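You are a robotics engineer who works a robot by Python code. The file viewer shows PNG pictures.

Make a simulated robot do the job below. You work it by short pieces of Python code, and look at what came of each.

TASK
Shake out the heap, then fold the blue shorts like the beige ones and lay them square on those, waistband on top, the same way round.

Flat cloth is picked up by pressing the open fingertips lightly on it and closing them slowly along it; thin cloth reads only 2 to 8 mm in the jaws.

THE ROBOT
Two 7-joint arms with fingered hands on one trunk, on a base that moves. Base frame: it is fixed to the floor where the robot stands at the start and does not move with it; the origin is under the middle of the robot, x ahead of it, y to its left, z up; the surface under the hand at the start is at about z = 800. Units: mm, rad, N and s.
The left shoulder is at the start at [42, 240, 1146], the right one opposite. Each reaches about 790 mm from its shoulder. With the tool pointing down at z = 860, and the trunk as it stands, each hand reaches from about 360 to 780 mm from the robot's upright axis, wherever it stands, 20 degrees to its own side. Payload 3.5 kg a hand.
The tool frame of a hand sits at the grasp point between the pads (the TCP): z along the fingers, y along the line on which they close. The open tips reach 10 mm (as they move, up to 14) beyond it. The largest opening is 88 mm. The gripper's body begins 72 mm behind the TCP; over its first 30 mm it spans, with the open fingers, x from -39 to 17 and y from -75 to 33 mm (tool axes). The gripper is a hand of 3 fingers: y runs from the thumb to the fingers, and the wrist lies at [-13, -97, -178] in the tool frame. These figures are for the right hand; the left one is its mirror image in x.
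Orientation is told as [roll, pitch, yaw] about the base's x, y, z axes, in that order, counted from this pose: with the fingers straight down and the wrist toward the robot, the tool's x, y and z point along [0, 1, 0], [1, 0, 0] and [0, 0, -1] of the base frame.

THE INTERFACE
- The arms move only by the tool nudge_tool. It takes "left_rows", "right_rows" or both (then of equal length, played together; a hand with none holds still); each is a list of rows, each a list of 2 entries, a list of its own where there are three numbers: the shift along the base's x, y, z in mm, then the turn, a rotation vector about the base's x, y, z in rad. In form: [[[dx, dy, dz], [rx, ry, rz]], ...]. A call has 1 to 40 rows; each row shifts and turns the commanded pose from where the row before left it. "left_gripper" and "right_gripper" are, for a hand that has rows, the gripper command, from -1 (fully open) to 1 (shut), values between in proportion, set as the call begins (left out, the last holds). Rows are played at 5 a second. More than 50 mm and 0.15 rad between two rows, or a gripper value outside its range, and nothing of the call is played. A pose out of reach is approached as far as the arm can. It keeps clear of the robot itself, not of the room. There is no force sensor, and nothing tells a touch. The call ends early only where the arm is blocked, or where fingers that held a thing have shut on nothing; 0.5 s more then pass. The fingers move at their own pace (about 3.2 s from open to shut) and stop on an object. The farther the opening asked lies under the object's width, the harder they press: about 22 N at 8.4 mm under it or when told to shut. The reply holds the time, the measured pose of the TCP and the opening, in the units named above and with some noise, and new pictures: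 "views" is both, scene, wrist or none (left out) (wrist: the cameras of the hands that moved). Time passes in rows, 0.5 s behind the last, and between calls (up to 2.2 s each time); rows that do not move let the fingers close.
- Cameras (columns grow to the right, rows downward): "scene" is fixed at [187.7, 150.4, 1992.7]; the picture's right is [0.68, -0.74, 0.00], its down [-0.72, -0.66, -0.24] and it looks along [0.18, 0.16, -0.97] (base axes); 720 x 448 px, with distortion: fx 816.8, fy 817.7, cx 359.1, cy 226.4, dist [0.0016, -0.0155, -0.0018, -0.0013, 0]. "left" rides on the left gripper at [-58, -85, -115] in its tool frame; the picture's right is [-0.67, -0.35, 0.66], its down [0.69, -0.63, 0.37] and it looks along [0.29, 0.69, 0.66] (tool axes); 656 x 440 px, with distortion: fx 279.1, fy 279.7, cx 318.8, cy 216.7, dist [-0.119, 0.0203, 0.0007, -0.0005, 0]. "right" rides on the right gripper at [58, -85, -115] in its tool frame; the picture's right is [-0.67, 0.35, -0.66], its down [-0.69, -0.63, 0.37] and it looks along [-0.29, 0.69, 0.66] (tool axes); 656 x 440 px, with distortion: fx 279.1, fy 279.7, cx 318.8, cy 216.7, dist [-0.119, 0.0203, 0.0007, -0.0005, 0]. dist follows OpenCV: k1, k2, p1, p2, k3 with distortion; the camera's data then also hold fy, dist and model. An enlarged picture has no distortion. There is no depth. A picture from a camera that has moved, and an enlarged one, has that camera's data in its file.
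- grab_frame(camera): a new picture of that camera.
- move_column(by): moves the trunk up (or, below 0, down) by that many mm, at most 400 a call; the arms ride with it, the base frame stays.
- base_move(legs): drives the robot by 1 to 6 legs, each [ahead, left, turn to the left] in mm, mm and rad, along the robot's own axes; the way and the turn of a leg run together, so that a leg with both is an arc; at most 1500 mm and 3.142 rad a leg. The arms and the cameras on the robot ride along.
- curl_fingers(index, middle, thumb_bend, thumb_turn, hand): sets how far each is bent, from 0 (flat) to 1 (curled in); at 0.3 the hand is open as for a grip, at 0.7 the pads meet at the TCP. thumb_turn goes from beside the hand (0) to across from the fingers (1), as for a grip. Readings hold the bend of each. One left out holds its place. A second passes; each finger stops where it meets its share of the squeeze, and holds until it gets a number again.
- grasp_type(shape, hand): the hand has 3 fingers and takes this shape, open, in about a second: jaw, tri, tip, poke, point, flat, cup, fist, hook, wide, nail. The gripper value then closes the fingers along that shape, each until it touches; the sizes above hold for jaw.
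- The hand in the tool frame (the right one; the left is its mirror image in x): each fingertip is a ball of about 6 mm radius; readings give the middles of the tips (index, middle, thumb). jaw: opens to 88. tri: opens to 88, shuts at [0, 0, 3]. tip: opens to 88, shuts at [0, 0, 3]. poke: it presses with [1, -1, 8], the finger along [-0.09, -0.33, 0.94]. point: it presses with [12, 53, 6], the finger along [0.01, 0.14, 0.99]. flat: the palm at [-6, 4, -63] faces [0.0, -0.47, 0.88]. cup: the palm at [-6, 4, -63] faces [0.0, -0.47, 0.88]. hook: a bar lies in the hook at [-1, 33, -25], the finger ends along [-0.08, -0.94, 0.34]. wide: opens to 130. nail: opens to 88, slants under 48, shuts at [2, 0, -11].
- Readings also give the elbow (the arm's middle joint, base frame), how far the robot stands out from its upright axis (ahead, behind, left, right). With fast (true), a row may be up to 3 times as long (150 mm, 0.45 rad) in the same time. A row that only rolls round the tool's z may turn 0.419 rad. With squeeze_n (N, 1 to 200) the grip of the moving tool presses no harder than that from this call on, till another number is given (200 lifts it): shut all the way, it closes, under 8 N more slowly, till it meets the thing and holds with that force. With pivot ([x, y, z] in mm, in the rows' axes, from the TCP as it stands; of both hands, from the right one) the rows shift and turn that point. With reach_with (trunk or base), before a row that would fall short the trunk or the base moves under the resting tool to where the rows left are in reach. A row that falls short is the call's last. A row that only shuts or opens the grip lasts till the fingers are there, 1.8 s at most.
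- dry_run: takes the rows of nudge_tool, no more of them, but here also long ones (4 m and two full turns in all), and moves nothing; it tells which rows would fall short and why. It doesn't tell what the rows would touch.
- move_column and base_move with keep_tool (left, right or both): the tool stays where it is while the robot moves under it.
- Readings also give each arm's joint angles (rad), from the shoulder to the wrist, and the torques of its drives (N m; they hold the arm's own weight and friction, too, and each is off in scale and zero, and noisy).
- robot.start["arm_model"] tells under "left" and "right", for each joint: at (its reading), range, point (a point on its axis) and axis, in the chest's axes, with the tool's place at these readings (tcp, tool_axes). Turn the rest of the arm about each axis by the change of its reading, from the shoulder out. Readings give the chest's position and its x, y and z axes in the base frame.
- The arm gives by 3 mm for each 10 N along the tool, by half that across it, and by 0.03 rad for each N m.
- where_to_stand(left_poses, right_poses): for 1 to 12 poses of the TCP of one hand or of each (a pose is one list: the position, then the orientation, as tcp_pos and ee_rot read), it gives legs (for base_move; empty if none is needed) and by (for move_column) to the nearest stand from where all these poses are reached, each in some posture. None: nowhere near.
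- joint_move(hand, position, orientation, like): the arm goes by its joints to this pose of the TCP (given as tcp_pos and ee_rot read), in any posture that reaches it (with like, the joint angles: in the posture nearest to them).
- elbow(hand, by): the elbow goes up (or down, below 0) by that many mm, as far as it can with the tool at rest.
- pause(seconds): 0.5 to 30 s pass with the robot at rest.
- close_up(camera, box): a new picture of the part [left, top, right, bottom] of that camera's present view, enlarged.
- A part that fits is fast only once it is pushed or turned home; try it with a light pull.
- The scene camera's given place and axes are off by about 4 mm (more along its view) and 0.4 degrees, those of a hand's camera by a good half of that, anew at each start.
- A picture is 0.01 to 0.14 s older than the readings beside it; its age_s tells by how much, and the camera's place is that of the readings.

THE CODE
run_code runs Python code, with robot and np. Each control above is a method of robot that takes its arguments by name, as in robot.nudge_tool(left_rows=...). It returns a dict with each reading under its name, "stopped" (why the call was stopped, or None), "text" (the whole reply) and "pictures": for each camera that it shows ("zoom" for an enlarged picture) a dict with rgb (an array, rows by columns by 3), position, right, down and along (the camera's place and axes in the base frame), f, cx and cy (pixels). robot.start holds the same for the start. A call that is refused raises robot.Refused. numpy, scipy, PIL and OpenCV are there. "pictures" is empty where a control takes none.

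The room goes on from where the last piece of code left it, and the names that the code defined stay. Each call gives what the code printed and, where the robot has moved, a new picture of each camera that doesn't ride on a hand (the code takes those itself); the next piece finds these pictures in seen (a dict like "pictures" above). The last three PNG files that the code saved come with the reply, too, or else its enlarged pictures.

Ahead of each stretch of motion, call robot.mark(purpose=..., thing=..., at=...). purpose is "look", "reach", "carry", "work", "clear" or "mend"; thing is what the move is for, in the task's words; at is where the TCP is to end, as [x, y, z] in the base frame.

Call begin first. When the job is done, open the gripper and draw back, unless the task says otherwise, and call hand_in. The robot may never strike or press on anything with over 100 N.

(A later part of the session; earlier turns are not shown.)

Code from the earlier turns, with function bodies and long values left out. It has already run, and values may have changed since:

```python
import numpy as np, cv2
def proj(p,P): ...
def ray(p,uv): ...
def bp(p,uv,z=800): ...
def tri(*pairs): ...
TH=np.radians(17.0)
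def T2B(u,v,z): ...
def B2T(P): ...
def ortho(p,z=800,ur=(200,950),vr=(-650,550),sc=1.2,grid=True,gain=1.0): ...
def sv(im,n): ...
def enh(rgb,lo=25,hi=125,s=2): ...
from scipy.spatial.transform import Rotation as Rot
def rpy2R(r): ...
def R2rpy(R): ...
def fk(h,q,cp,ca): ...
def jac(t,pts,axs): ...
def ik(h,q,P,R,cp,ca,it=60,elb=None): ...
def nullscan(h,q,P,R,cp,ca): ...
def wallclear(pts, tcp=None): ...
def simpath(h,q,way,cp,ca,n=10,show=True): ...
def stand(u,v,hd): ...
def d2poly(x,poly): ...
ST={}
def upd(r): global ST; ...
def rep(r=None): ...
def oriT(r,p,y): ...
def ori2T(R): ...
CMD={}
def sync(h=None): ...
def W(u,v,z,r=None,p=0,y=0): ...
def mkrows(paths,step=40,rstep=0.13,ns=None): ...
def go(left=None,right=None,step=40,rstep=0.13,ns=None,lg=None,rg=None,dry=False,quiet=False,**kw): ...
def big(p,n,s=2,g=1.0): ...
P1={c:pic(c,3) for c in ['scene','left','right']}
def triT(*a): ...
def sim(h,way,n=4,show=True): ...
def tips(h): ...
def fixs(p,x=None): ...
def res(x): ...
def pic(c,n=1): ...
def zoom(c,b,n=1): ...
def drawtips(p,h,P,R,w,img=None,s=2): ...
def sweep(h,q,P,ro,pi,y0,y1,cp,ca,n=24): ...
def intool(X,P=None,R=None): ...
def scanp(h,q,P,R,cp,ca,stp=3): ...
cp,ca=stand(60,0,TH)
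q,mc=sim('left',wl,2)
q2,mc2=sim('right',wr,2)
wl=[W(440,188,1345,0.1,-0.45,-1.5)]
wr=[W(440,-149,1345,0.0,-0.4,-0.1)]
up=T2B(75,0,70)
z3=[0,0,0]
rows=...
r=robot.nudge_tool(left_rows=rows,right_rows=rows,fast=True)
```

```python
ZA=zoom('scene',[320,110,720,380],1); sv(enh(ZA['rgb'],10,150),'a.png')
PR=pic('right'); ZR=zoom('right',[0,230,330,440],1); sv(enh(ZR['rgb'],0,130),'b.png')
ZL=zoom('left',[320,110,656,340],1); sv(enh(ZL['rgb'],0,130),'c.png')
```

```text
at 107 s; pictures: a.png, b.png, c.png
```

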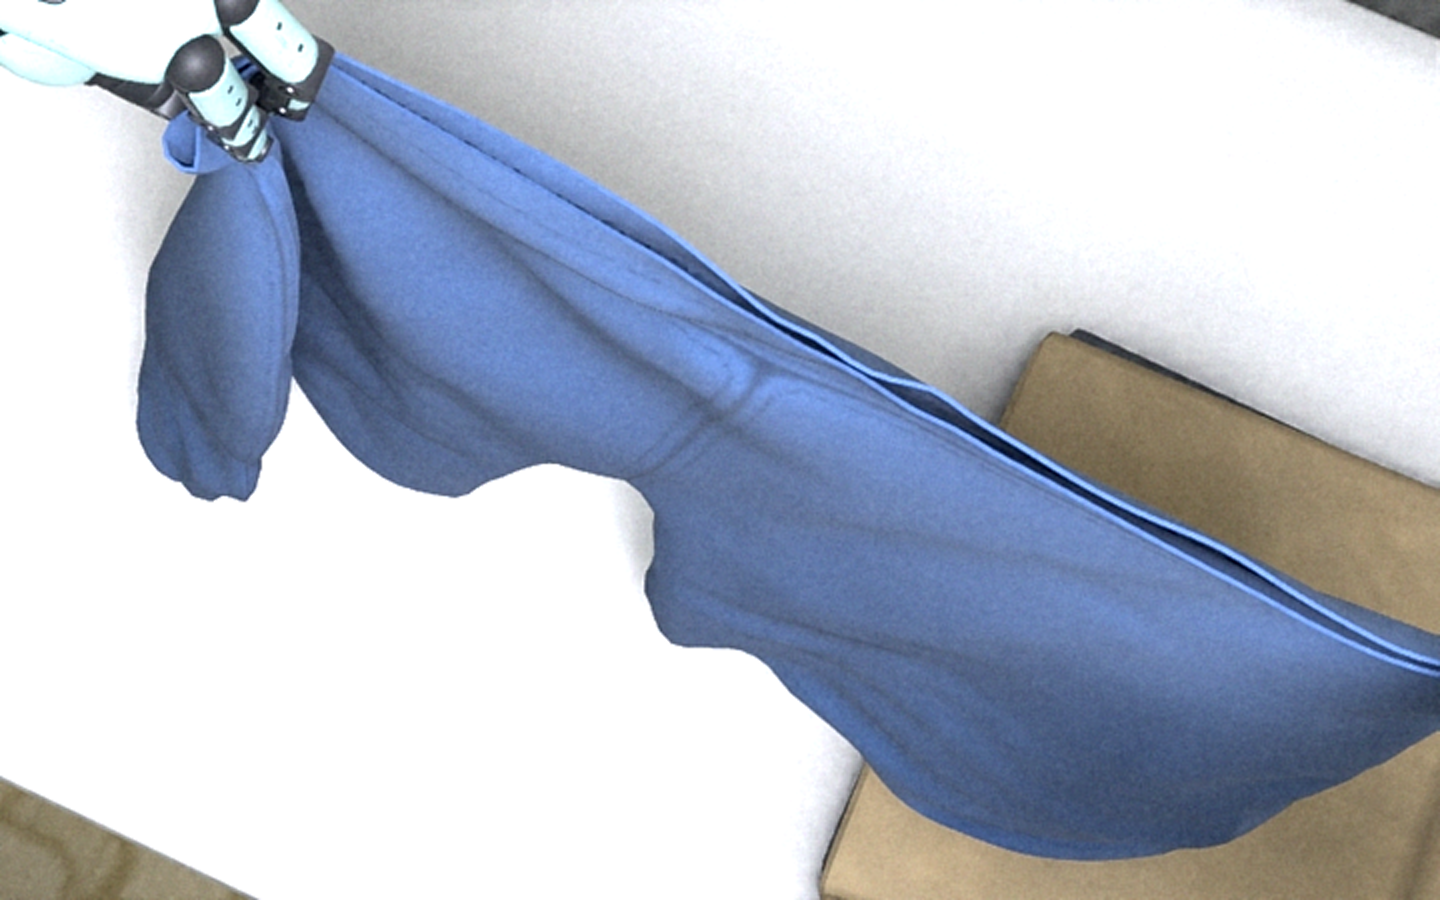

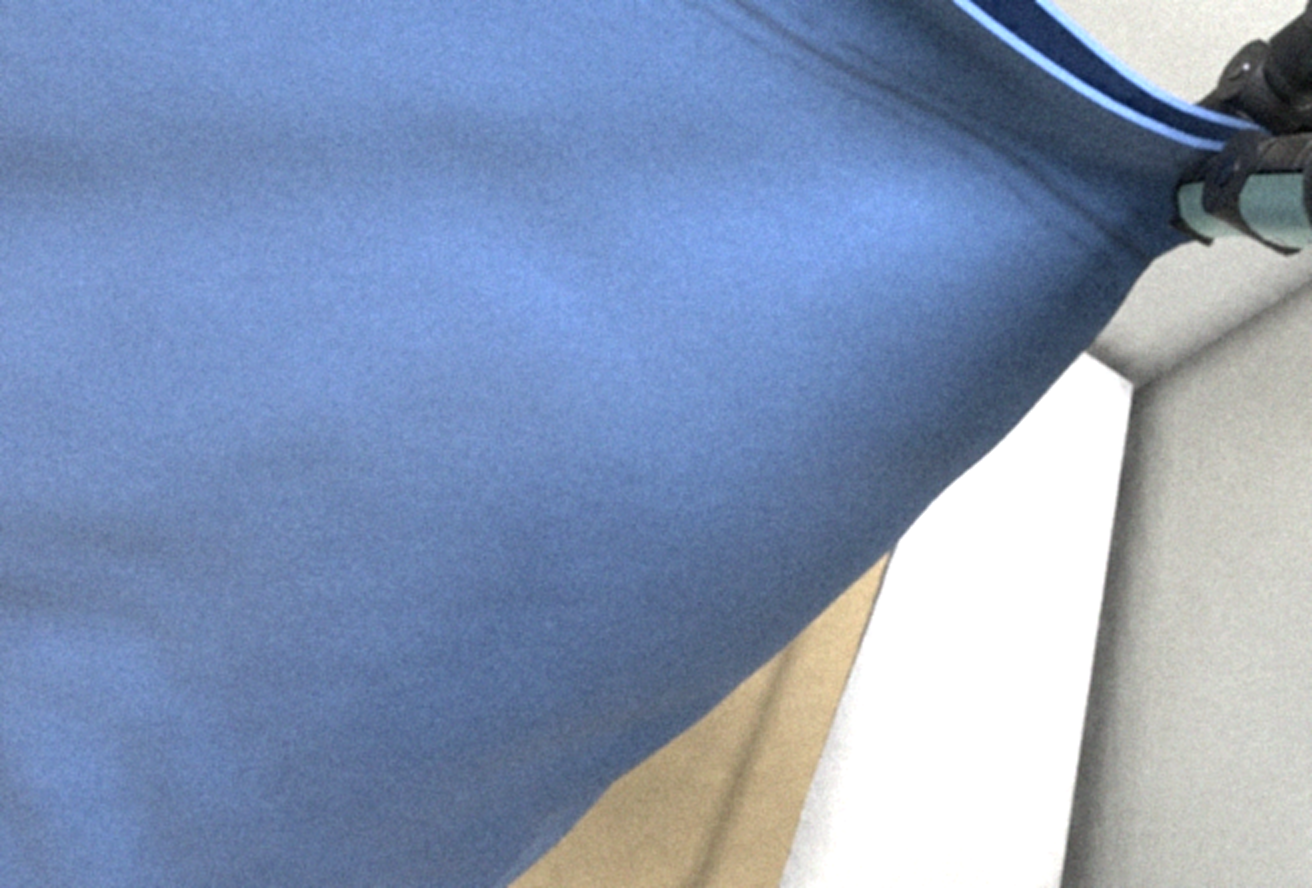

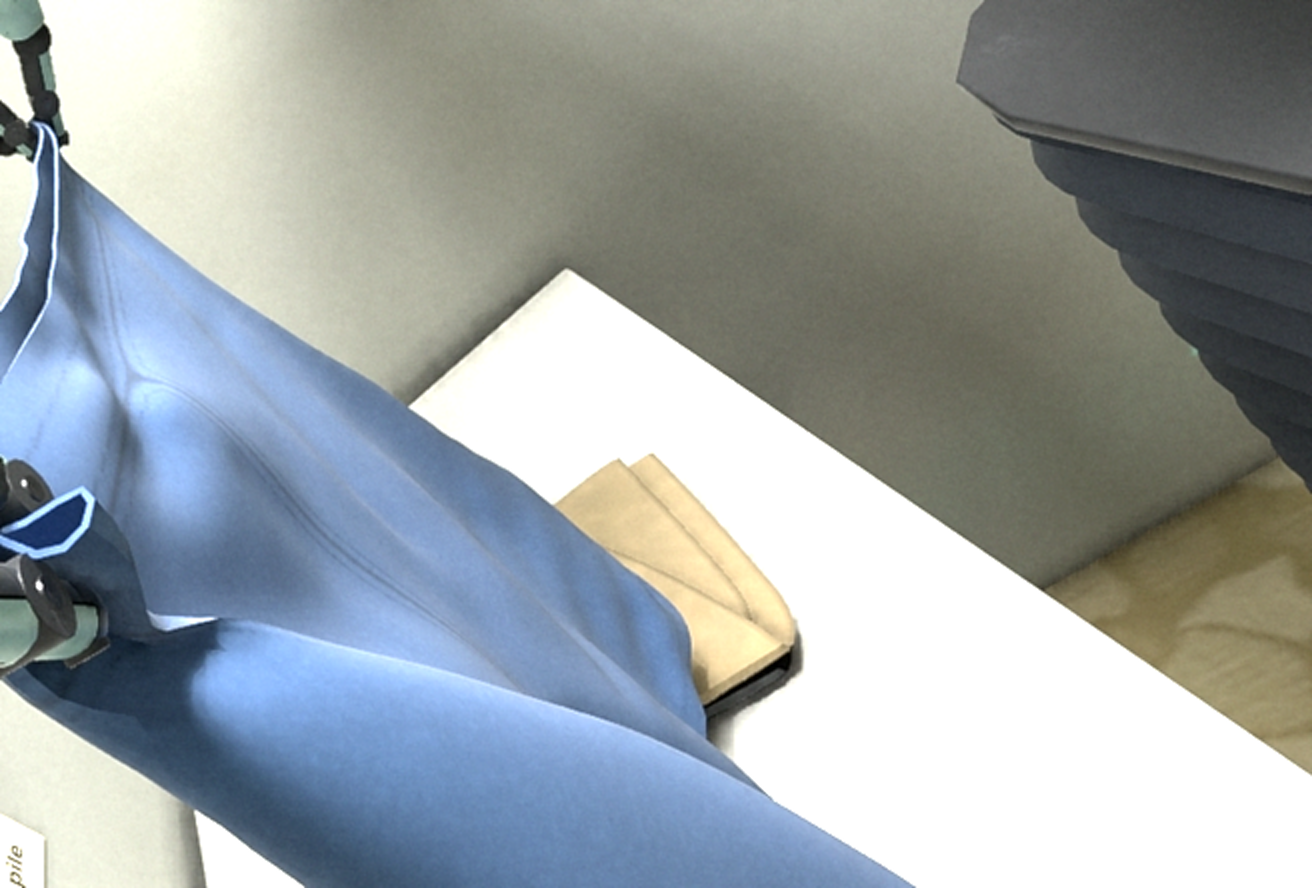

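```python
def stand2(u,v,hd,col):
    # chest pose for a base place and a trunk height (from the two heights seen so far)
    tilt=0.1435-col*(0.1435-0.037)/120; fw=13-col*32/120
    Rc=Rot.from_euler('z',TH+hd).as_matrix()@Rot.from_euler('y',tilt).as_matrix()
    return T2B(u,v,1146.5+col*122/120)+Rot.from_euler('z',TH+hd).apply([fw,0,0]), Rc.T
ql=np.array(ST['left_joint angles']); qr=np.array(ST['right_joint angles'])
cp,ca=stand2(-235,-10,0,0)
wl=[W(200,222,1225,0.1,-0.45,-1.5),W(235,280,1150,0.05,-0.15,-1.35),W(285,335,1070,0,0.1,-1.2),W(350,340,890,0,0.1,-1.2)]
wr=[W(200,-115,1225,0,-0.4,-0.1),W(235,-57,1150,0,-0.25,-0.1),W(285,-2,1070,0,-0.1,-0.1),W(350,3,890,0,0,-0.1)]
q1,mc=simpath('left',ql,wl,cp,ca,2); q2,mc=simpath('right',qr,wr,cp,ca,2)
cp,ca=stand2(70,-10,0,0)
t,R,pts,_=fk('left',q1,cp,ca); print(np.round(B2T(t)),np.round([B2T(p) for p in pts[3:]]),wallclear(pts))
scanp('left',q1,t,R,cp,ca,4)
```

```text
[ 218.  223. 1201.] elb [  37.  443. 1095.] clr 122 e 0.0 [ 1.04  1.02  0.07  1.65  2.73 -2.01  0.11]
   [ 200.  222. 1225.] elb [  33.  449. 1107.] clr 133 e 0.0 [ 1.06  1.06  0.11  1.7   2.75 -1.99  0.14]
   [ 217.  251. 1188.] elb [  22.  459. 1110.] clr 119 e 0.0 [ 1.03  1.11  0.04  1.66  2.72 -2.08  0.13]
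   [ 235.  280. 1150.] elb [  16.  464. 1112.] clr 107 e 0.0 [ 1.02  1.14 -0.03  1.62  2.67 -2.16  0.13]
   [ 260.  308. 1110.] elb [  19.  460. 1108.] clr 91 e 0.0 [ 1.02  1.13 -0.11  1.52  2.57 -2.22  0.11]
   [ 285.  335. 1070.] elb [  29.  451. 1102.] clr 79 e 0.0 [ 1.04  1.09 -0.18  1.41  2.44 -2.27  0.08]
   [318. 338. 980.] elb [  40.  421. 1046.] clr 78 e 0.0 [ 0.94  0.89 -0.09  1.28  2.16 -2.21 -0.14]
   [350. 340. 890.] elb [  56.  379. 1013.] clr 80 e 0.0 [ 0.93  0.7  -0.    1.01  1.82 -2.08 -0.46]
   [ 218. -115. 1201.] elb [ -37. -369. 1415.] clr 349 e 0.0 [ 2.74  1.1  -1.98  2.22 -2.19  1.43 -1.78]
   [ 200. -115. 1225.] elb [ -55. -373. 1423.] clr 362 e 0.0 [ 2.82  1.12 -1.97  2.25 -2.18  1.48 -1.79]
   [ 218.  -86. 1188.] elb [ -21. -340. 1419.] clr 353 e 0.0 [ 2.71  0.99 -1.95  2.18 -2.17  1.44 -1.72]
   [ 235.  -57. 1150.] elb [  13. -308. 1407.] clr 350 e 0.0 [ 2.6   0.87 -1.93  2.08 -2.16  1.4  -1.68]
   [ 260.  -29. 1110.] elb [  46. -278. 1384.] clr 351 e 0.0 [ 2.48  0.74 -1.93  1.94 -2.14  1.35 -1.67]
   [ 285.   -2. 1070.] elb [  75. -248. 1354.] clr 360 e 0.0 [ 2.36  0.62 -1.92  1.76 -2.09  1.3  -1.71]
   [318.   1. 980.] elb [ 111. -231. 1294.] clr 360 e 0.0 [ 2.17  0.51 -1.97  1.62 -2.18  1.19 -1.65]
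   [350.   3. 890.] elb [ 133. -212. 1221.] clr 369 e 0.0 [ 1.96  0.38 -2.    1.37 -2.2   1.07 -1.68]
[655. 340. 890.] [[ 361.  379. 1013.]
 [ 453.  403. 1018.]
 [ 638.  418. 1077.]
 [ 649.  391. 1030.]] 80.18011813748615
   -40 [ 1.86  0.39  2.57  1.02 -1.14 -1.65 -1.69] [ 443.  244. 1195.] 80
   -36 [ 1.79  0.3   2.35  1.02 -0.86 -1.81 -1.62] [ 445.  227. 1171.] 80
   -32 [ 1.7   0.22  2.11  1.03 -0.54 -2.   -1.49] [ 444.  215. 1140.] 80
   -28 [ 1.59  0.17  1.88  1.03 -0.21 -2.18 -1.33] [ 441.  212. 1110.] 80
   -24 [ 1.48  0.14  1.65  1.03  0.11 -2.33 -1.14] [ 435.  215. 1081.] 80
   -20 [ 1.37  0.15  1.43  1.03  0.44 -2.47 -0.94] [ 427.  224. 1055.] 80
   -16 [ 1.26  0.18  1.2   1.03  0.78 -2.57 -0.74] [ 417.  240. 1031.] 80
   -12 [ 1.15  0.25  0.94  1.03  1.11 -2.61 -0.55] [ 405.  264. 1010.] 80
   -8 [ 1.04  0.36  0.64  1.02  1.4  -2.53 -0.44] [389. 300. 997.] 80
   -4 [ 0.96  0.52  0.32  1.02  1.63 -2.32 -0.42] [373. 341. 997.] 80
   1 [ 0.93  0.74 -0.08  1.01  1.87 -2.02 -0.48] [ 358.  387. 1019.] 80
   5 [ 0.98  0.9  -0.41  1.02  2.05 -1.78 -0.56] [ 352.  414. 1049.] 66
   9 [ 1.07  1.02 -0.75  1.02  2.24 -1.57 -0.66] [ 351.  430. 1083.] 53
   13 [ 1.21  1.11 -1.1   1.03  2.43 -1.4  -0.77] [ 354.  436. 1117.] 49
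   17 [ 1.38  1.15 -1.45  1.03  2.64 -1.26 -0.9 ] [ 360.  433. 1149.] 51
   21 [ 1.54  1.14 -1.78  1.03  2.86 -1.16 -1.05] [ 369.  423. 1176.] 59
at 107 s; pictures: none, as the robot has not moved
```

```python
print(triT((fixs(P1['scene']),(167,336)),(P1['left'],(965/2,805/2))), triT((fixs(P1['scene']),(162,347)),(P1['left'],(977/2,822/2))))
print(ST['stands out'])
```

```text
(array([  241.9,  1006.5, -1464.4]), [2.7, 2.7]) (array([203.7, 627.2, -30.4]), [4.7, 4.7])
[480.0, 260.0, 520.0, 420.0]
at 107 s; pictures: none, as the robot has not moved
```

```python
robot.mark(purpose='carry',thing='lay the blue shorts flat on the table',at=list(T2B(660,340,815)))
r=robot.base_move(legs=[[-240,30,0]]); rep(r)
if not r['stopped']:
    r=robot.move_column(by=-120); rep(r)
sync()
big(pic('left'),'a.png',g=1.5); big(pic('right'),'b.png',g=1.5)
```

```text
left tcp [ 198.3  219.3 1346.8] rot [ 0.11  -0.452 -1.21 ] w 0.0 elb [  16.  431. 1236.] clr 140 q [ 1.03  0.98  0.04  1.59  2.71 -2.03  0.09]
right tcp [ 197.7 -118.7 1347.5] rot [ 0.    -0.405  0.199] w 0.0 elb [ -79. -369. 1550.] clr 387 q [ 2.66  1.07 -2.    2.18 -2.19  1.38 -1.78]
t 109.7 base [-236.  -16.] 0.289 chest [-255.  -15. 1268.]
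left tcp [ 199.9  218.5 1226.8] rot [ 0.11 -0.45 -1.21] w 0.0 elb [  -2.  476. 1145.] clr 140 q [ 1.06  1.29 -0.08  1.72  2.82 -1.74 -0.11]
right tcp [ 199.2 -119.4 1228.9] rot [ 0.002 -0.405  0.199] w 0.0 elb [ -30. -393. 1399.] clr 329 q [ 2.65  1.17 -1.74  2.26 -2.29  1.67 -1.91]
t 111.8 base [-236.  -16.] 0.289 chest [-220.  -16. 1146.]
at 113 s; pictures: scene, a.png, b.png
```

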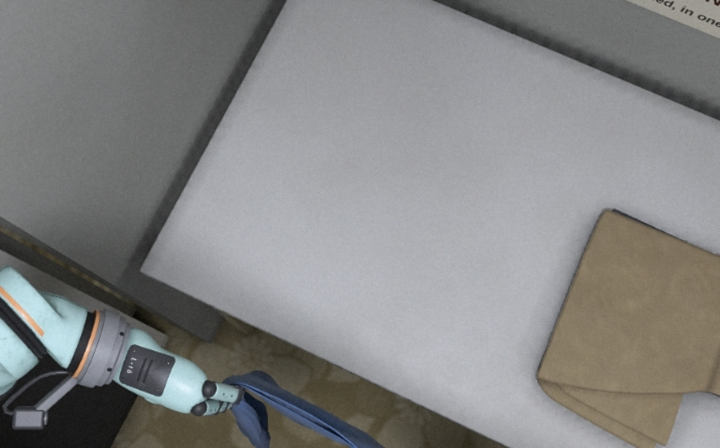

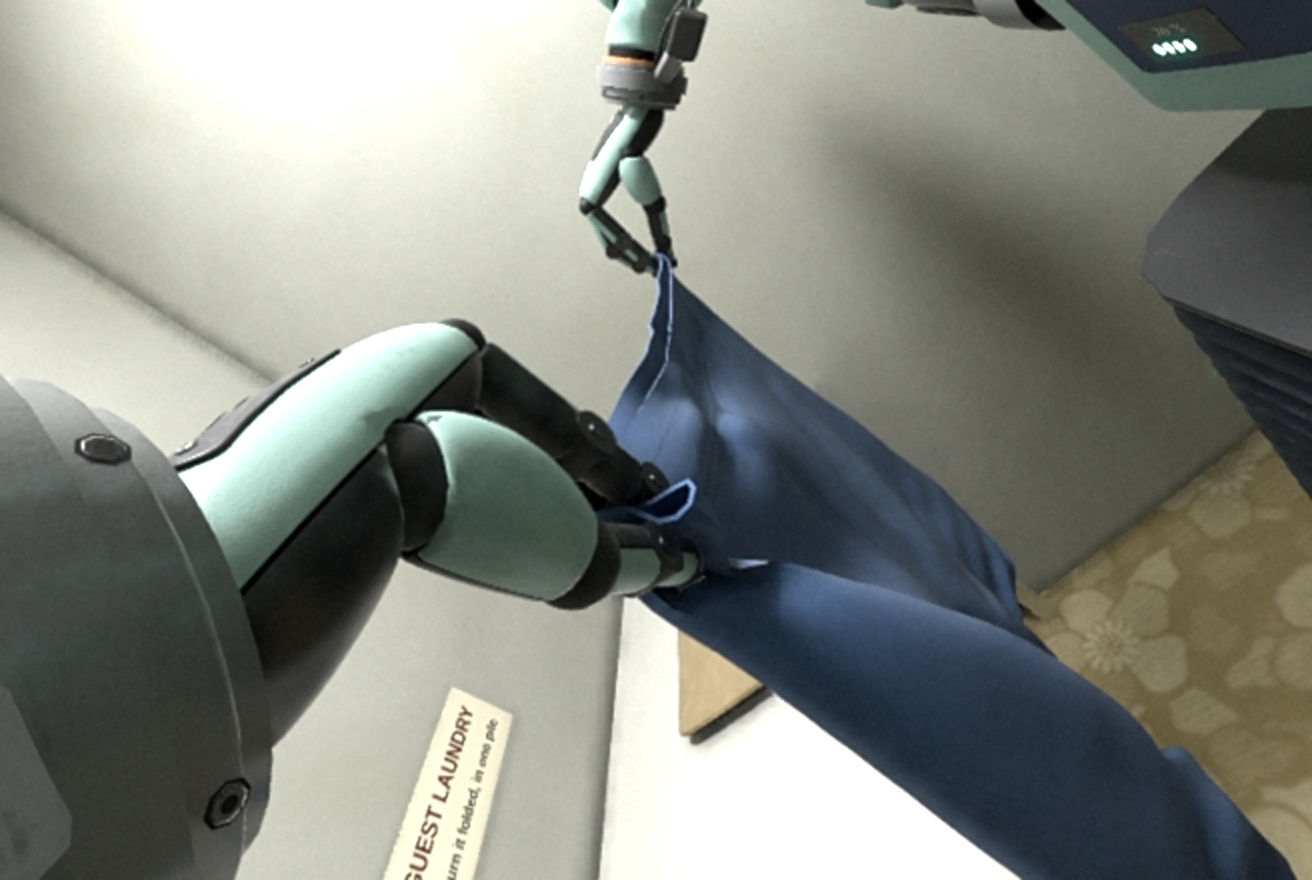

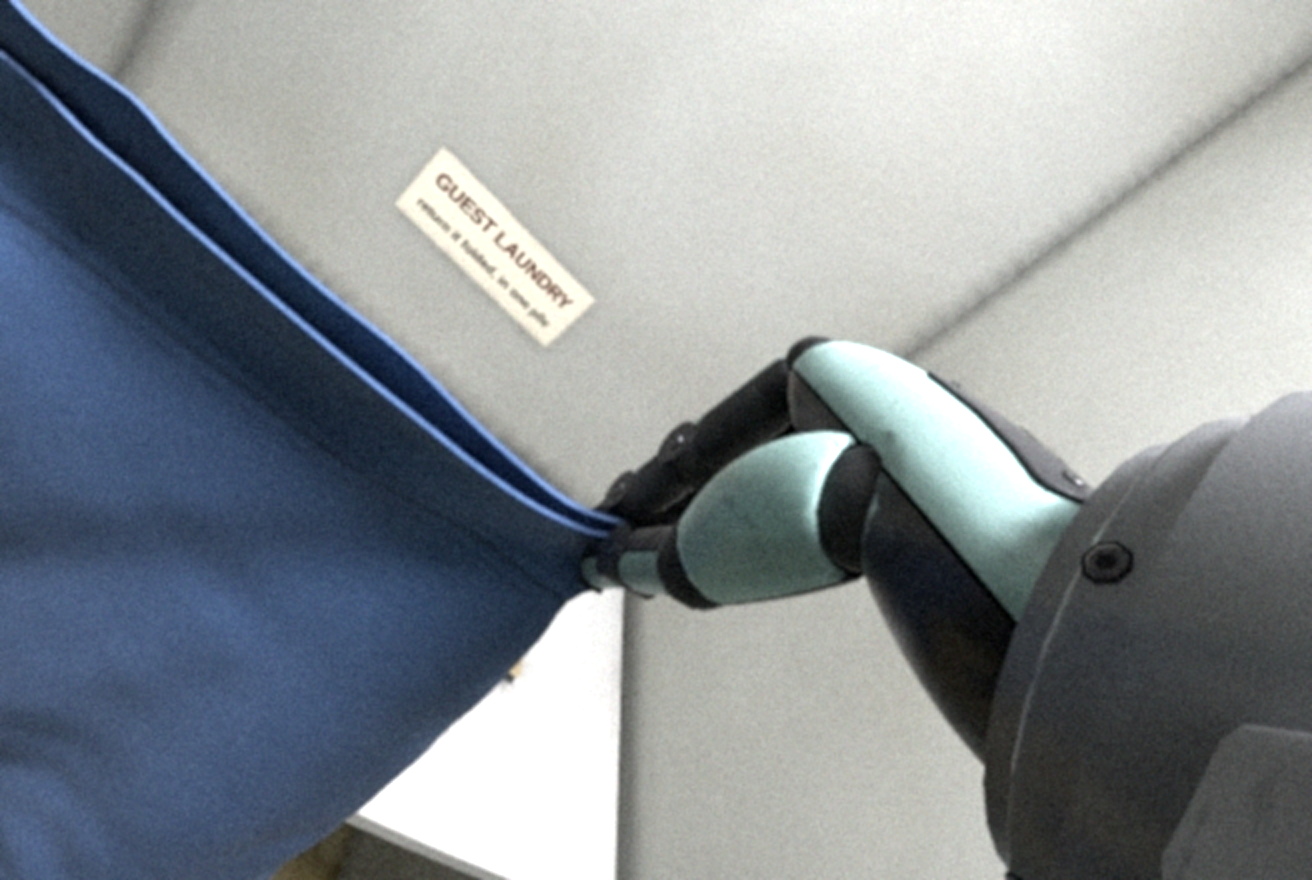

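```python
r=robot.elbow(hand='left',by=-55); rep(r)
wl=[W(215,222,1150,0.1,-0.35,-1.5),W(262,275,1105,0.05,-0.1,-1.35),W(305,338,1050,0,0.12,-1.2),W(355,342,900,0,0.12,-1.2)]
wr=[W(215,-115,1150,0,-0.3,-0.1),W(262,-62,1105,0,-0.2,-0.1),W(305,1,1050,0,-0.1,-0.1),W(355,5,900,0,0,-0.1)]
q1,mc=sim('left',wl,2); q2,mc2=sim('right',wr,1)
r=go(left=wl,right=wr,dry=True)
```

```text
left tcp [ 200.3  218.3 1226. ] rot [ 0.108 -0.452 -1.208] w 0.0 elb [  48.  429. 1095.] clr 140 q [ 1.08  0.97  0.19  1.72  2.75 -2.12  0.27]
right tcp [ 200.1 -119.4 1227.4] rot [ 0.    -0.403  0.199] w 0.0 elb [ -29. -394. 1400.] clr 328 q [ 2.64  1.17 -1.74  2.26 -2.29  1.67 -1.9 ]
t 116.0 base [-236.  -16.] 0.289 chest [-220.  -16. 1146.]
   [ 206.  219. 1189.] elb [  44.  426. 1073.] clr 138 e 0.0 [ 1.    0.94  0.19  1.75  2.71 -2.15  0.23]
   [ 215.  222. 1150.] elb [  38.  424. 1052.] clr 137 e 0.0 [ 0.93  0.9   0.18  1.76  2.66 -2.19  0.19]
   [ 238.  248. 1128.] elb [  36.  430. 1063.] clr 122 e 0.0 [ 0.95  0.95  0.11  1.67  2.62 -2.26  0.18]
   [ 262.  275. 1105.] elb [  39.  432. 1073.] clr 109 e 0.0 [ 0.98  0.98  0.03  1.57  2.56 -2.33  0.17]
   [ 284.  306. 1078.] elb [  42.  430. 1077.] clr 93 e 0.0 [ 1.    0.98 -0.02  1.46  2.48 -2.39  0.15]
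   [ 305.  338. 1050.] elb [  50.  422. 1080.] clr 80 e 0.0 [ 1.04  0.96 -0.07  1.31  2.37 -2.44  0.11]
   [330. 340. 975.] elb [  59.  389. 1034.] clr 84 e 0.0 [ 0.97  0.77  0.06  1.2   2.08 -2.41 -0.09]
   [355. 342. 900.] elb [  70.  353. 1011.] clr 82 e 0.0 [ 0.97  0.61  0.19  0.99  1.72 -2.26 -0.42]
   [ 215. -115. 1150.] elb [  13. -381. 1378.] clr 301 e 0.0 [ 2.47  1.09 -1.79  2.29 -2.37  1.6  -1.76]
   [ 262.  -62. 1105.] elb [  65. -325. 1354.] clr 303 e 0.0 [ 2.33  0.86 -1.78  2.02 -2.34  1.51 -1.75]
   [3.05e+02 1.00e+00 1.05e+03] elb [ 105. -259. 1309.] clr 336 e 0.0 [ 2.19  0.6  -1.76  1.68 -2.27  1.44 -1.81]
   [355.   5. 900.] elb [ 139. -230. 1200.] clr 350 e 0.0 [ 1.87  0.4  -1.83  1.34 -2.33  1.22 -1.81]
13 rows: every row is in reach
at 116 s; pictures: scene
```

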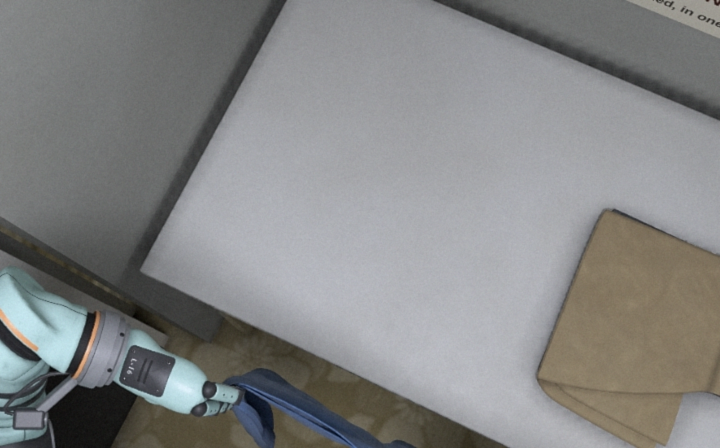

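```python
wl=[W(205,215,1040,0.05,-0.25,-1.45),W(255,275,1000,0,-0.05,-1.3),W(305,342,975,0,0.12,-1.2)]
wr=[W(205,-122,1040,0,-0.25,-0.1),W(255,-62,1000,0,-0.15,-0.1),W(305,5,975,0,-0.05,-0.1)]
q1,mc=sim('left',wl,2); q2,mc2=sim('right',wr,1)
cp,ca=stand2(84,-16,0,0)
simpath('left',q1,[W(668,342,815,0,0.05,-1.15)],cp,ca,2); simpath('right',q2,[W(668,5,815,0,0,-0.1)],cp,ca,2)
r=go(left=wl,right=wr,dry=True)
if mc>75 and 'every row' in r['text']:
    go(left=wl,right=wr,step=[35,22,22])
    big(pic('right'),'b.png',g=1.6)
```

```text
[ 201.  215. 1134.] elb [  27.  425. 1036.] clr 148 e 0.0 [ 0.86  0.89  0.2   1.85  2.63 -2.15  0.21]
   [ 205.  215. 1040.] elb [  1. 411. 982.] clr 159 e 0.0 [ 0.69  0.77  0.18  1.91  2.47 -2.2   0.13]
   [ 230.  245. 1020.] elb [  5. 416. 992.] clr 137 e 0.0 [ 0.71  0.8   0.14  1.8   2.42 -2.26  0.12]
   [ 255.  275. 1000.] elb [  12.  417. 1001.] clr 118 e 0.0 [ 0.75  0.82  0.1   1.67  2.35 -2.31  0.1 ]
   [280. 308. 988.] elb [  23.  415. 1012.] clr 97 e 0.0 [ 0.81  0.83  0.08  1.52  2.28 -2.36  0.05]
   [305. 342. 975.] elb [  39.  407. 1024.] clr 81 e 0.0 [ 0.88  0.82  0.06  1.34  2.17 -2.41 -0.02]
   [ 205. -122. 1040.] elb [  59. -365. 1339.] clr 277 e 0.0 [ 2.28  0.98 -1.92  2.41 -2.65  1.6  -1.48]
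   [ 255.  -62. 1000.] elb [ 101. -310. 1304.] clr 293 e 0.0 [ 2.14  0.76 -1.86  2.07 -2.54  1.48 -1.53]
   [305.   5. 975.] elb [ 125. -249. 1265.] clr 337 e 0.0 [ 2.05  0.52 -1.8   1.65 -2.35  1.39 -1.72]
   [644. 343. 895.] elb [360. 364. 984.] clr 76 e 0.0 [ 0.84  0.61  0.23  1.18  1.81 -2.31 -0.31]
   [668. 342. 815.] elb [372. 336. 977.] clr 71 e 0.0 [ 0.88  0.5   0.32  0.88  1.48 -2.02 -0.71]
   [645.   6. 895.] elb [ 456. -235. 1206.] clr 307 e 0.0 [ 1.88  0.42 -1.85  1.49 -2.42  1.28 -1.68]
   [668.   5. 815.] elb [ 457. -217. 1140.] clr 312 e 0.0 [ 1.7   0.3  -1.87  1.23 -2.45  1.15 -1.71]
11 rows: every row is in reach
left tcp [306.4 342.6 973.8] rot [-0.004  0.11  -0.904] w 0.0 elb [  38.  407. 1021.] clr 80 q [ 0.87  0.81  0.08  1.36  2.18 -2.43  0.01]
right tcp [306.7   5.7 972.8] rot [ 0.    -0.049  0.192] w 0.0 elb [ 124. -251. 1264.] clr 334 q [ 2.04  0.54 -1.78  1.67 -2.37  1.4  -1.72]
t 121.8 base [-236.  -16.] 0.289 chest [-218.  -14. 1146.]
["left joints allow a turn about the tool's z of: [0.698, -1.92]", "right joints allow a turn about the tool's z of: [1.396, -1.047]"]
at 122 s; pictures: scene, b.png
```

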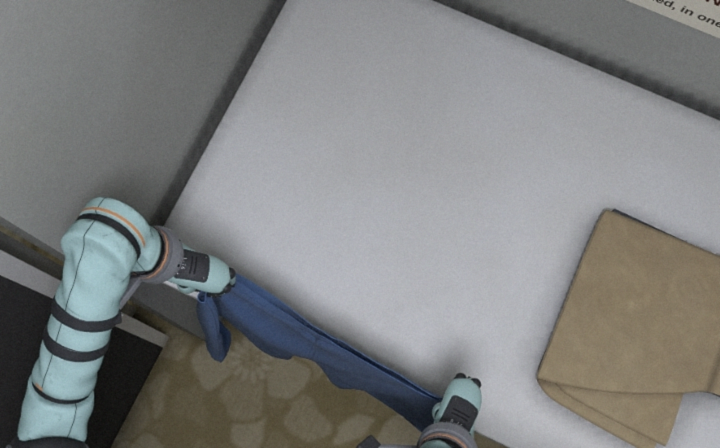

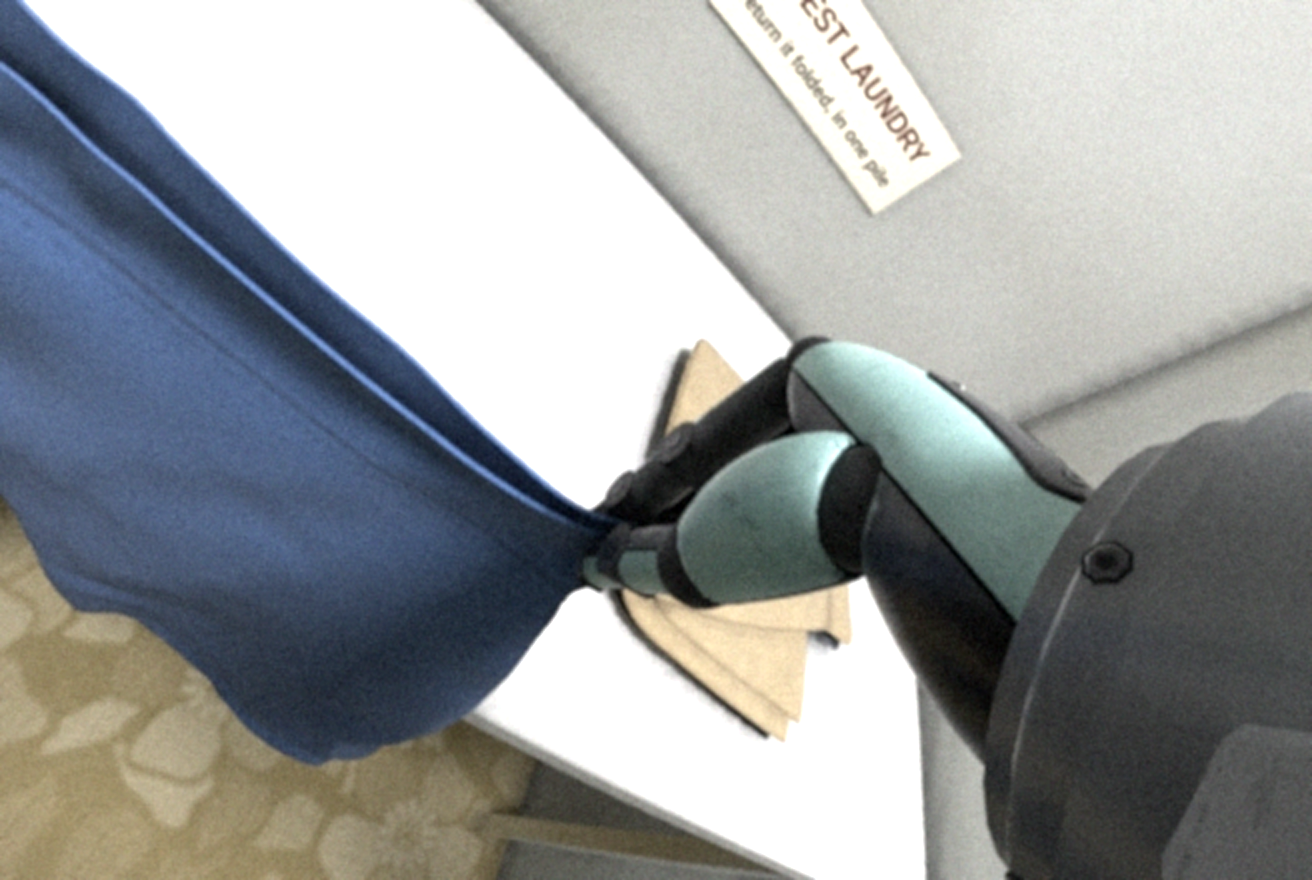

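```python
PR=pic('right'); print(np.round(B2T(bp(PR,(467/2,716/2),800))))
ZR=zoom('right',[130,270,330,400],3); sv(enh(ZR['rgb'],0,100),'a.png')
ZA=zoom('scene',[190,260,500,448],1); sv(enh(ZA['rgb'],0,130),'b.png')
```

```text
[292. -51. 800.]
at 125 s; pictures: a.png, b.png
```

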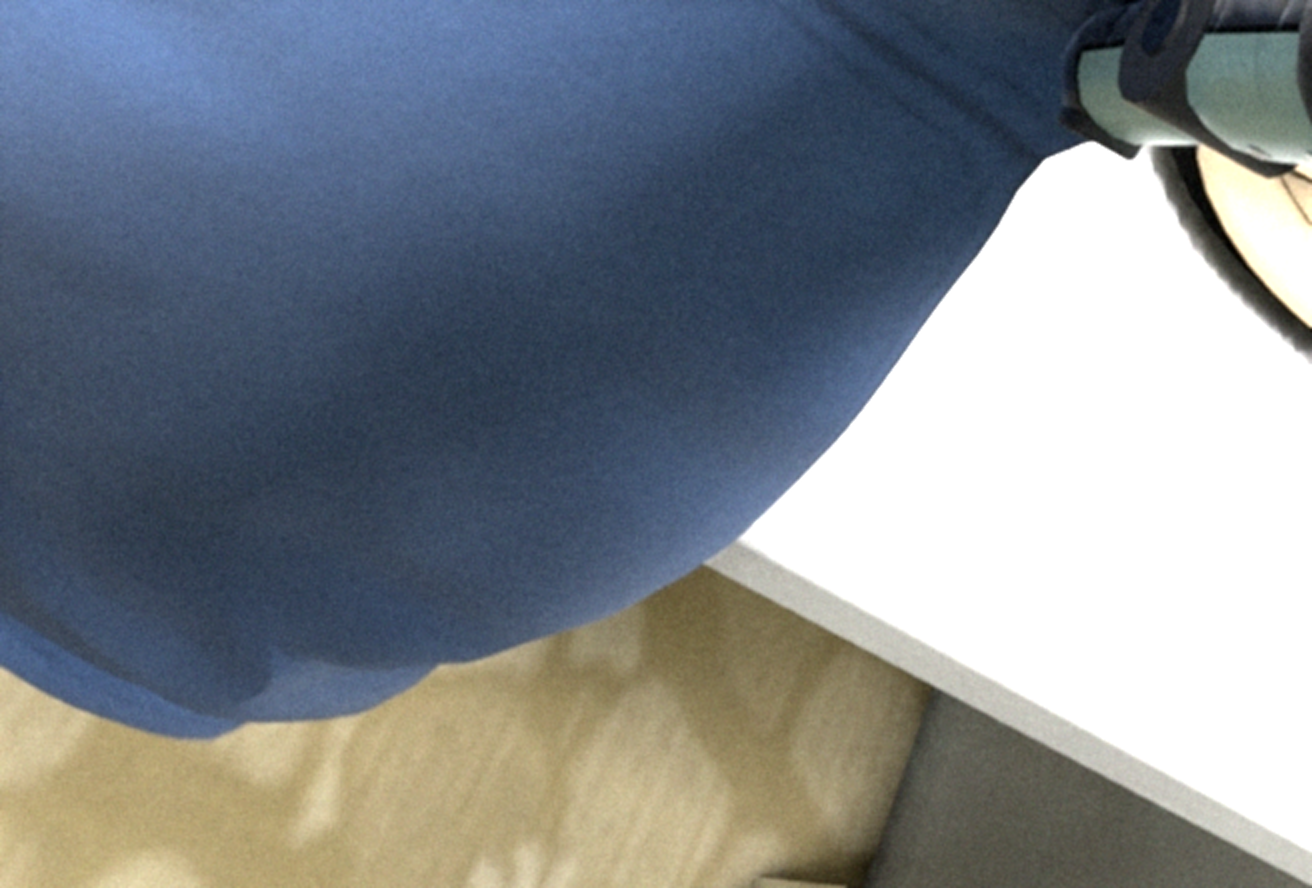

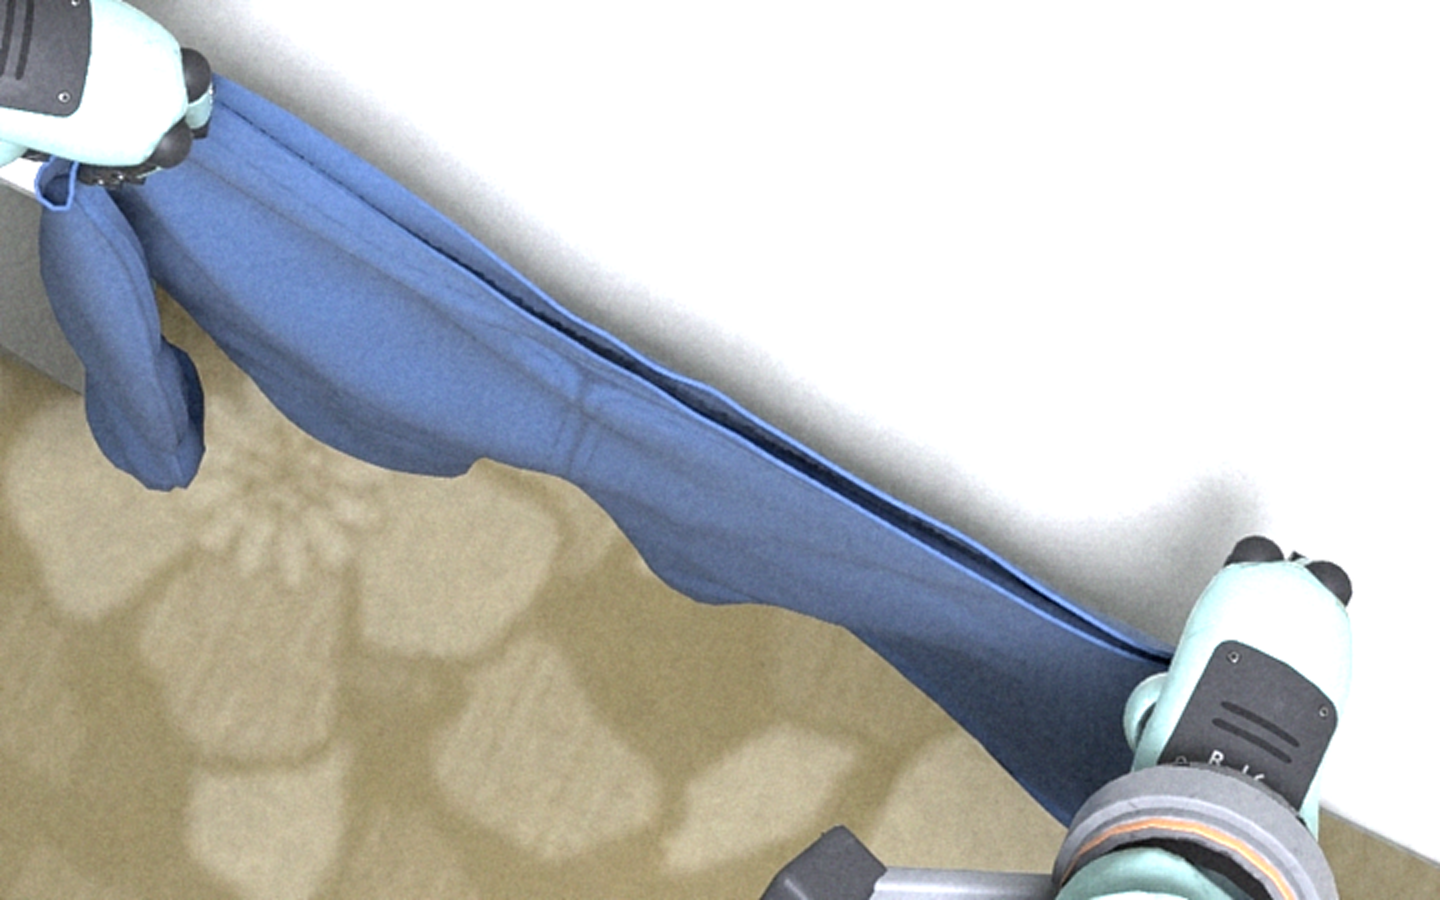

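```python
r=robot.base_move(legs=[[140,0,0.005]]); rep(r); sync()
PR=pic('right'); big(PR,'a.png',g=1.6)
sv(ortho(pic('scene'),810,ur=(150,700),vr=(-250,520),sc=1.8,gain=1.4),'b.png')
```

```text
left tcp [446.3 344.4 972.9] rot [-0.004  0.112 -0.899] w 0.0 elb [ 176.  407. 1021.] clr 75 q [ 0.88  0.81  0.08  1.36  2.18 -2.43  0.  ]
right tcp [447.9   8.1 972.2] rot [ 0.002 -0.049  0.199] w 0.0 elb [ 266. -250. 1264.] clr 309 q [ 2.04  0.53 -1.78  1.67 -2.37  1.4  -1.71]
t 128.6 base [-96. -18.] 0.295 chest [ -77.  -15. 1146.]
at 130 s; pictures: scene, a.png, b.png
```

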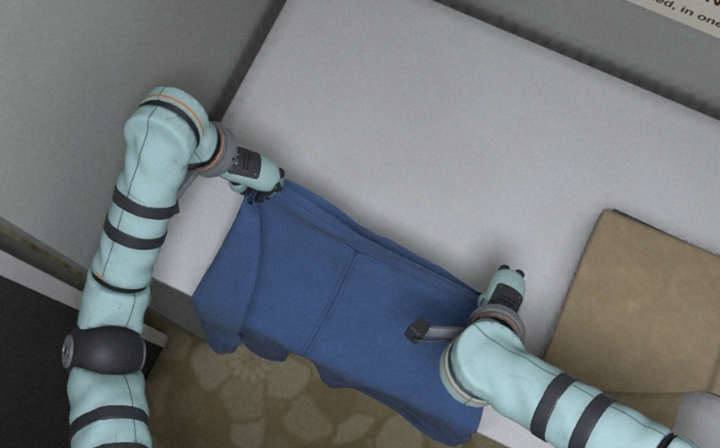

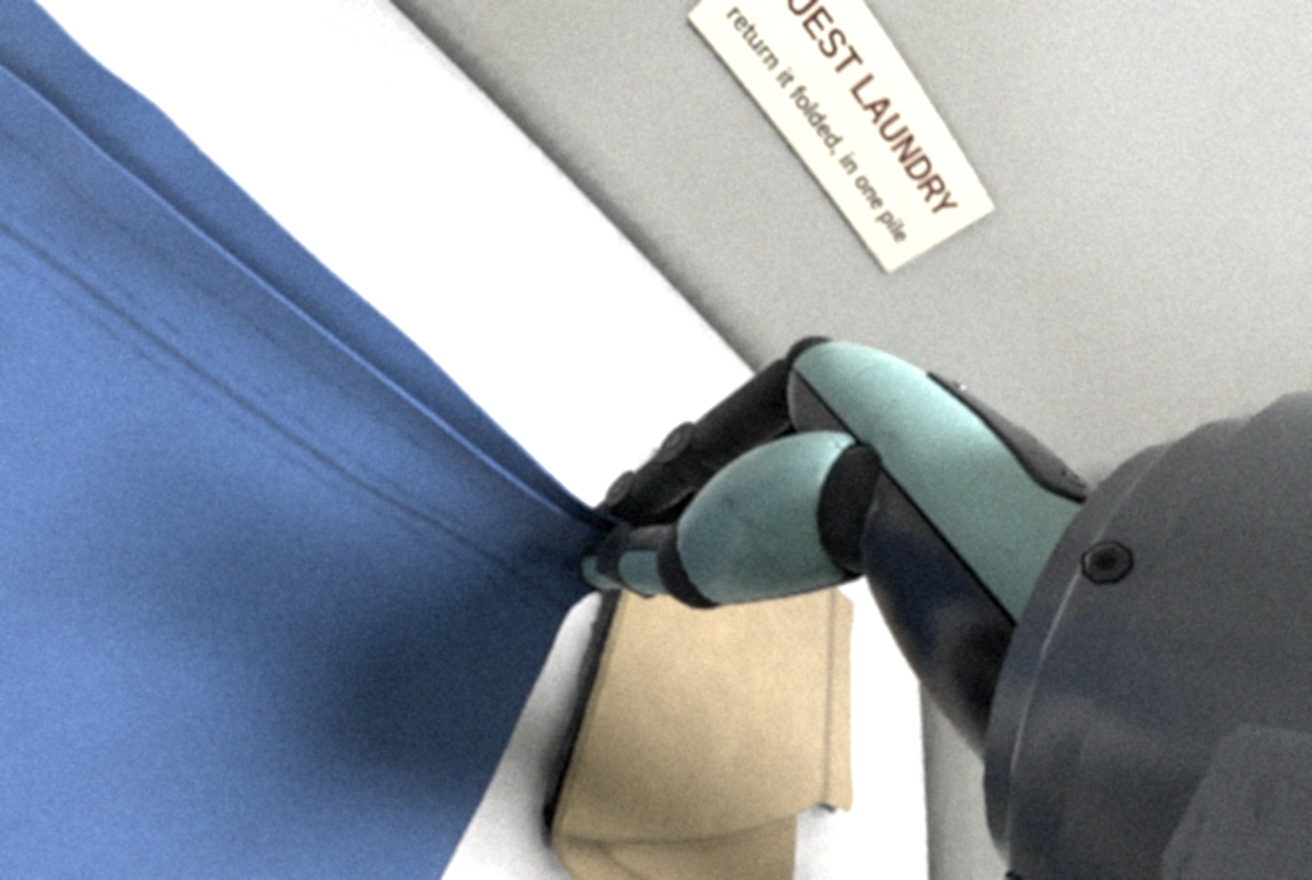

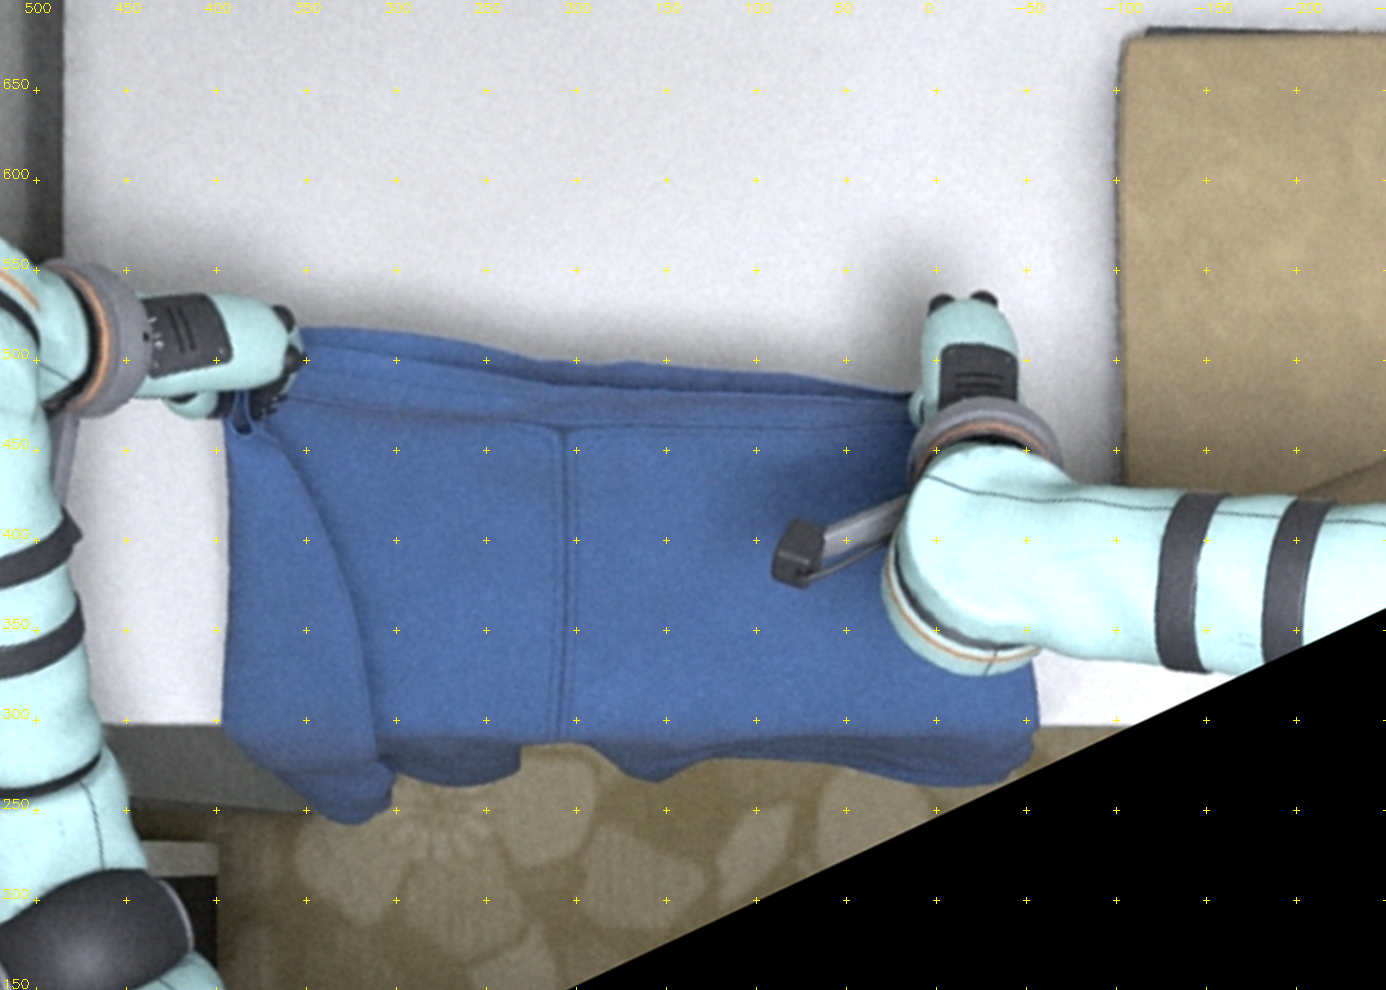

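```python
r=robot.base_move(legs=[[175,-14,0.0]]); rep(r); sync()
wl=[W(652,330,900,0,0.08,-1.2),W(672,330,822,0,0.05,-1.2)]
wr=[W(660,-7,900,0,0,-0.05),W(682,-7,822,0,0.05,0)]
q1,mc=sim('left',wl,2); q2,mc2=sim('right',wr,1)
r=go(left=wl,right=wr,dry=True)
sv(ortho(pic('scene'),810,ur=(150,800),vr=(-250,520),sc=1.5,gain=1.4),'b.png')
```

```text
left tcp [622.4 329.2 972.3] rot [-0.004  0.112 -0.899] w 0.0 elb [ 352.  393. 1021.] clr 90 q [ 0.87  0.81  0.08  1.36  2.17 -2.43  0.  ]
right tcp [623.7  -6.7 972.1] rot [ 0.002 -0.049  0.197] w 0.0 elb [ 441. -264. 1264.] clr 289 q [ 2.04  0.53 -1.78  1.67 -2.37  1.4  -1.72]
t 132.3 base [ 78. -29.] 0.301 chest [  99.  -29. 1146.]
   [636. 329. 937.] elb [ 362.  369. 1001.] clr 91 e 0.0 [ 0.87  0.7   0.16  1.26  2.01 -2.4  -0.14]
   [652. 330. 900.] elb [370. 348. 990.] clr 87 e 0.0 [ 0.89  0.61  0.24  1.13  1.82 -2.33 -0.33]
   [662. 330. 861.] elb [374. 334. 984.] clr 84 e 0.0 [ 0.89  0.55  0.29  1.01  1.65 -2.21 -0.52]
   [672. 330. 822.] elb [380. 325. 986.] clr 82 e 0.0 [ 0.92  0.52  0.31  0.84  1.51 -2.05 -0.73]
   [660.  -7. 900.] elb [ 459. -253. 1201.] clr 292 e 0.0 [ 1.86  0.44 -1.81  1.43 -2.37  1.23 -1.8 ]
   [682.  -7. 822.] elb [ 459. -236. 1137.] clr 296 e 0.0 [ 1.69  0.32 -1.81  1.16 -2.34  1.07 -1.91]
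6 rows: every row is in reach
at 133 s; pictures: scene, b.png
```

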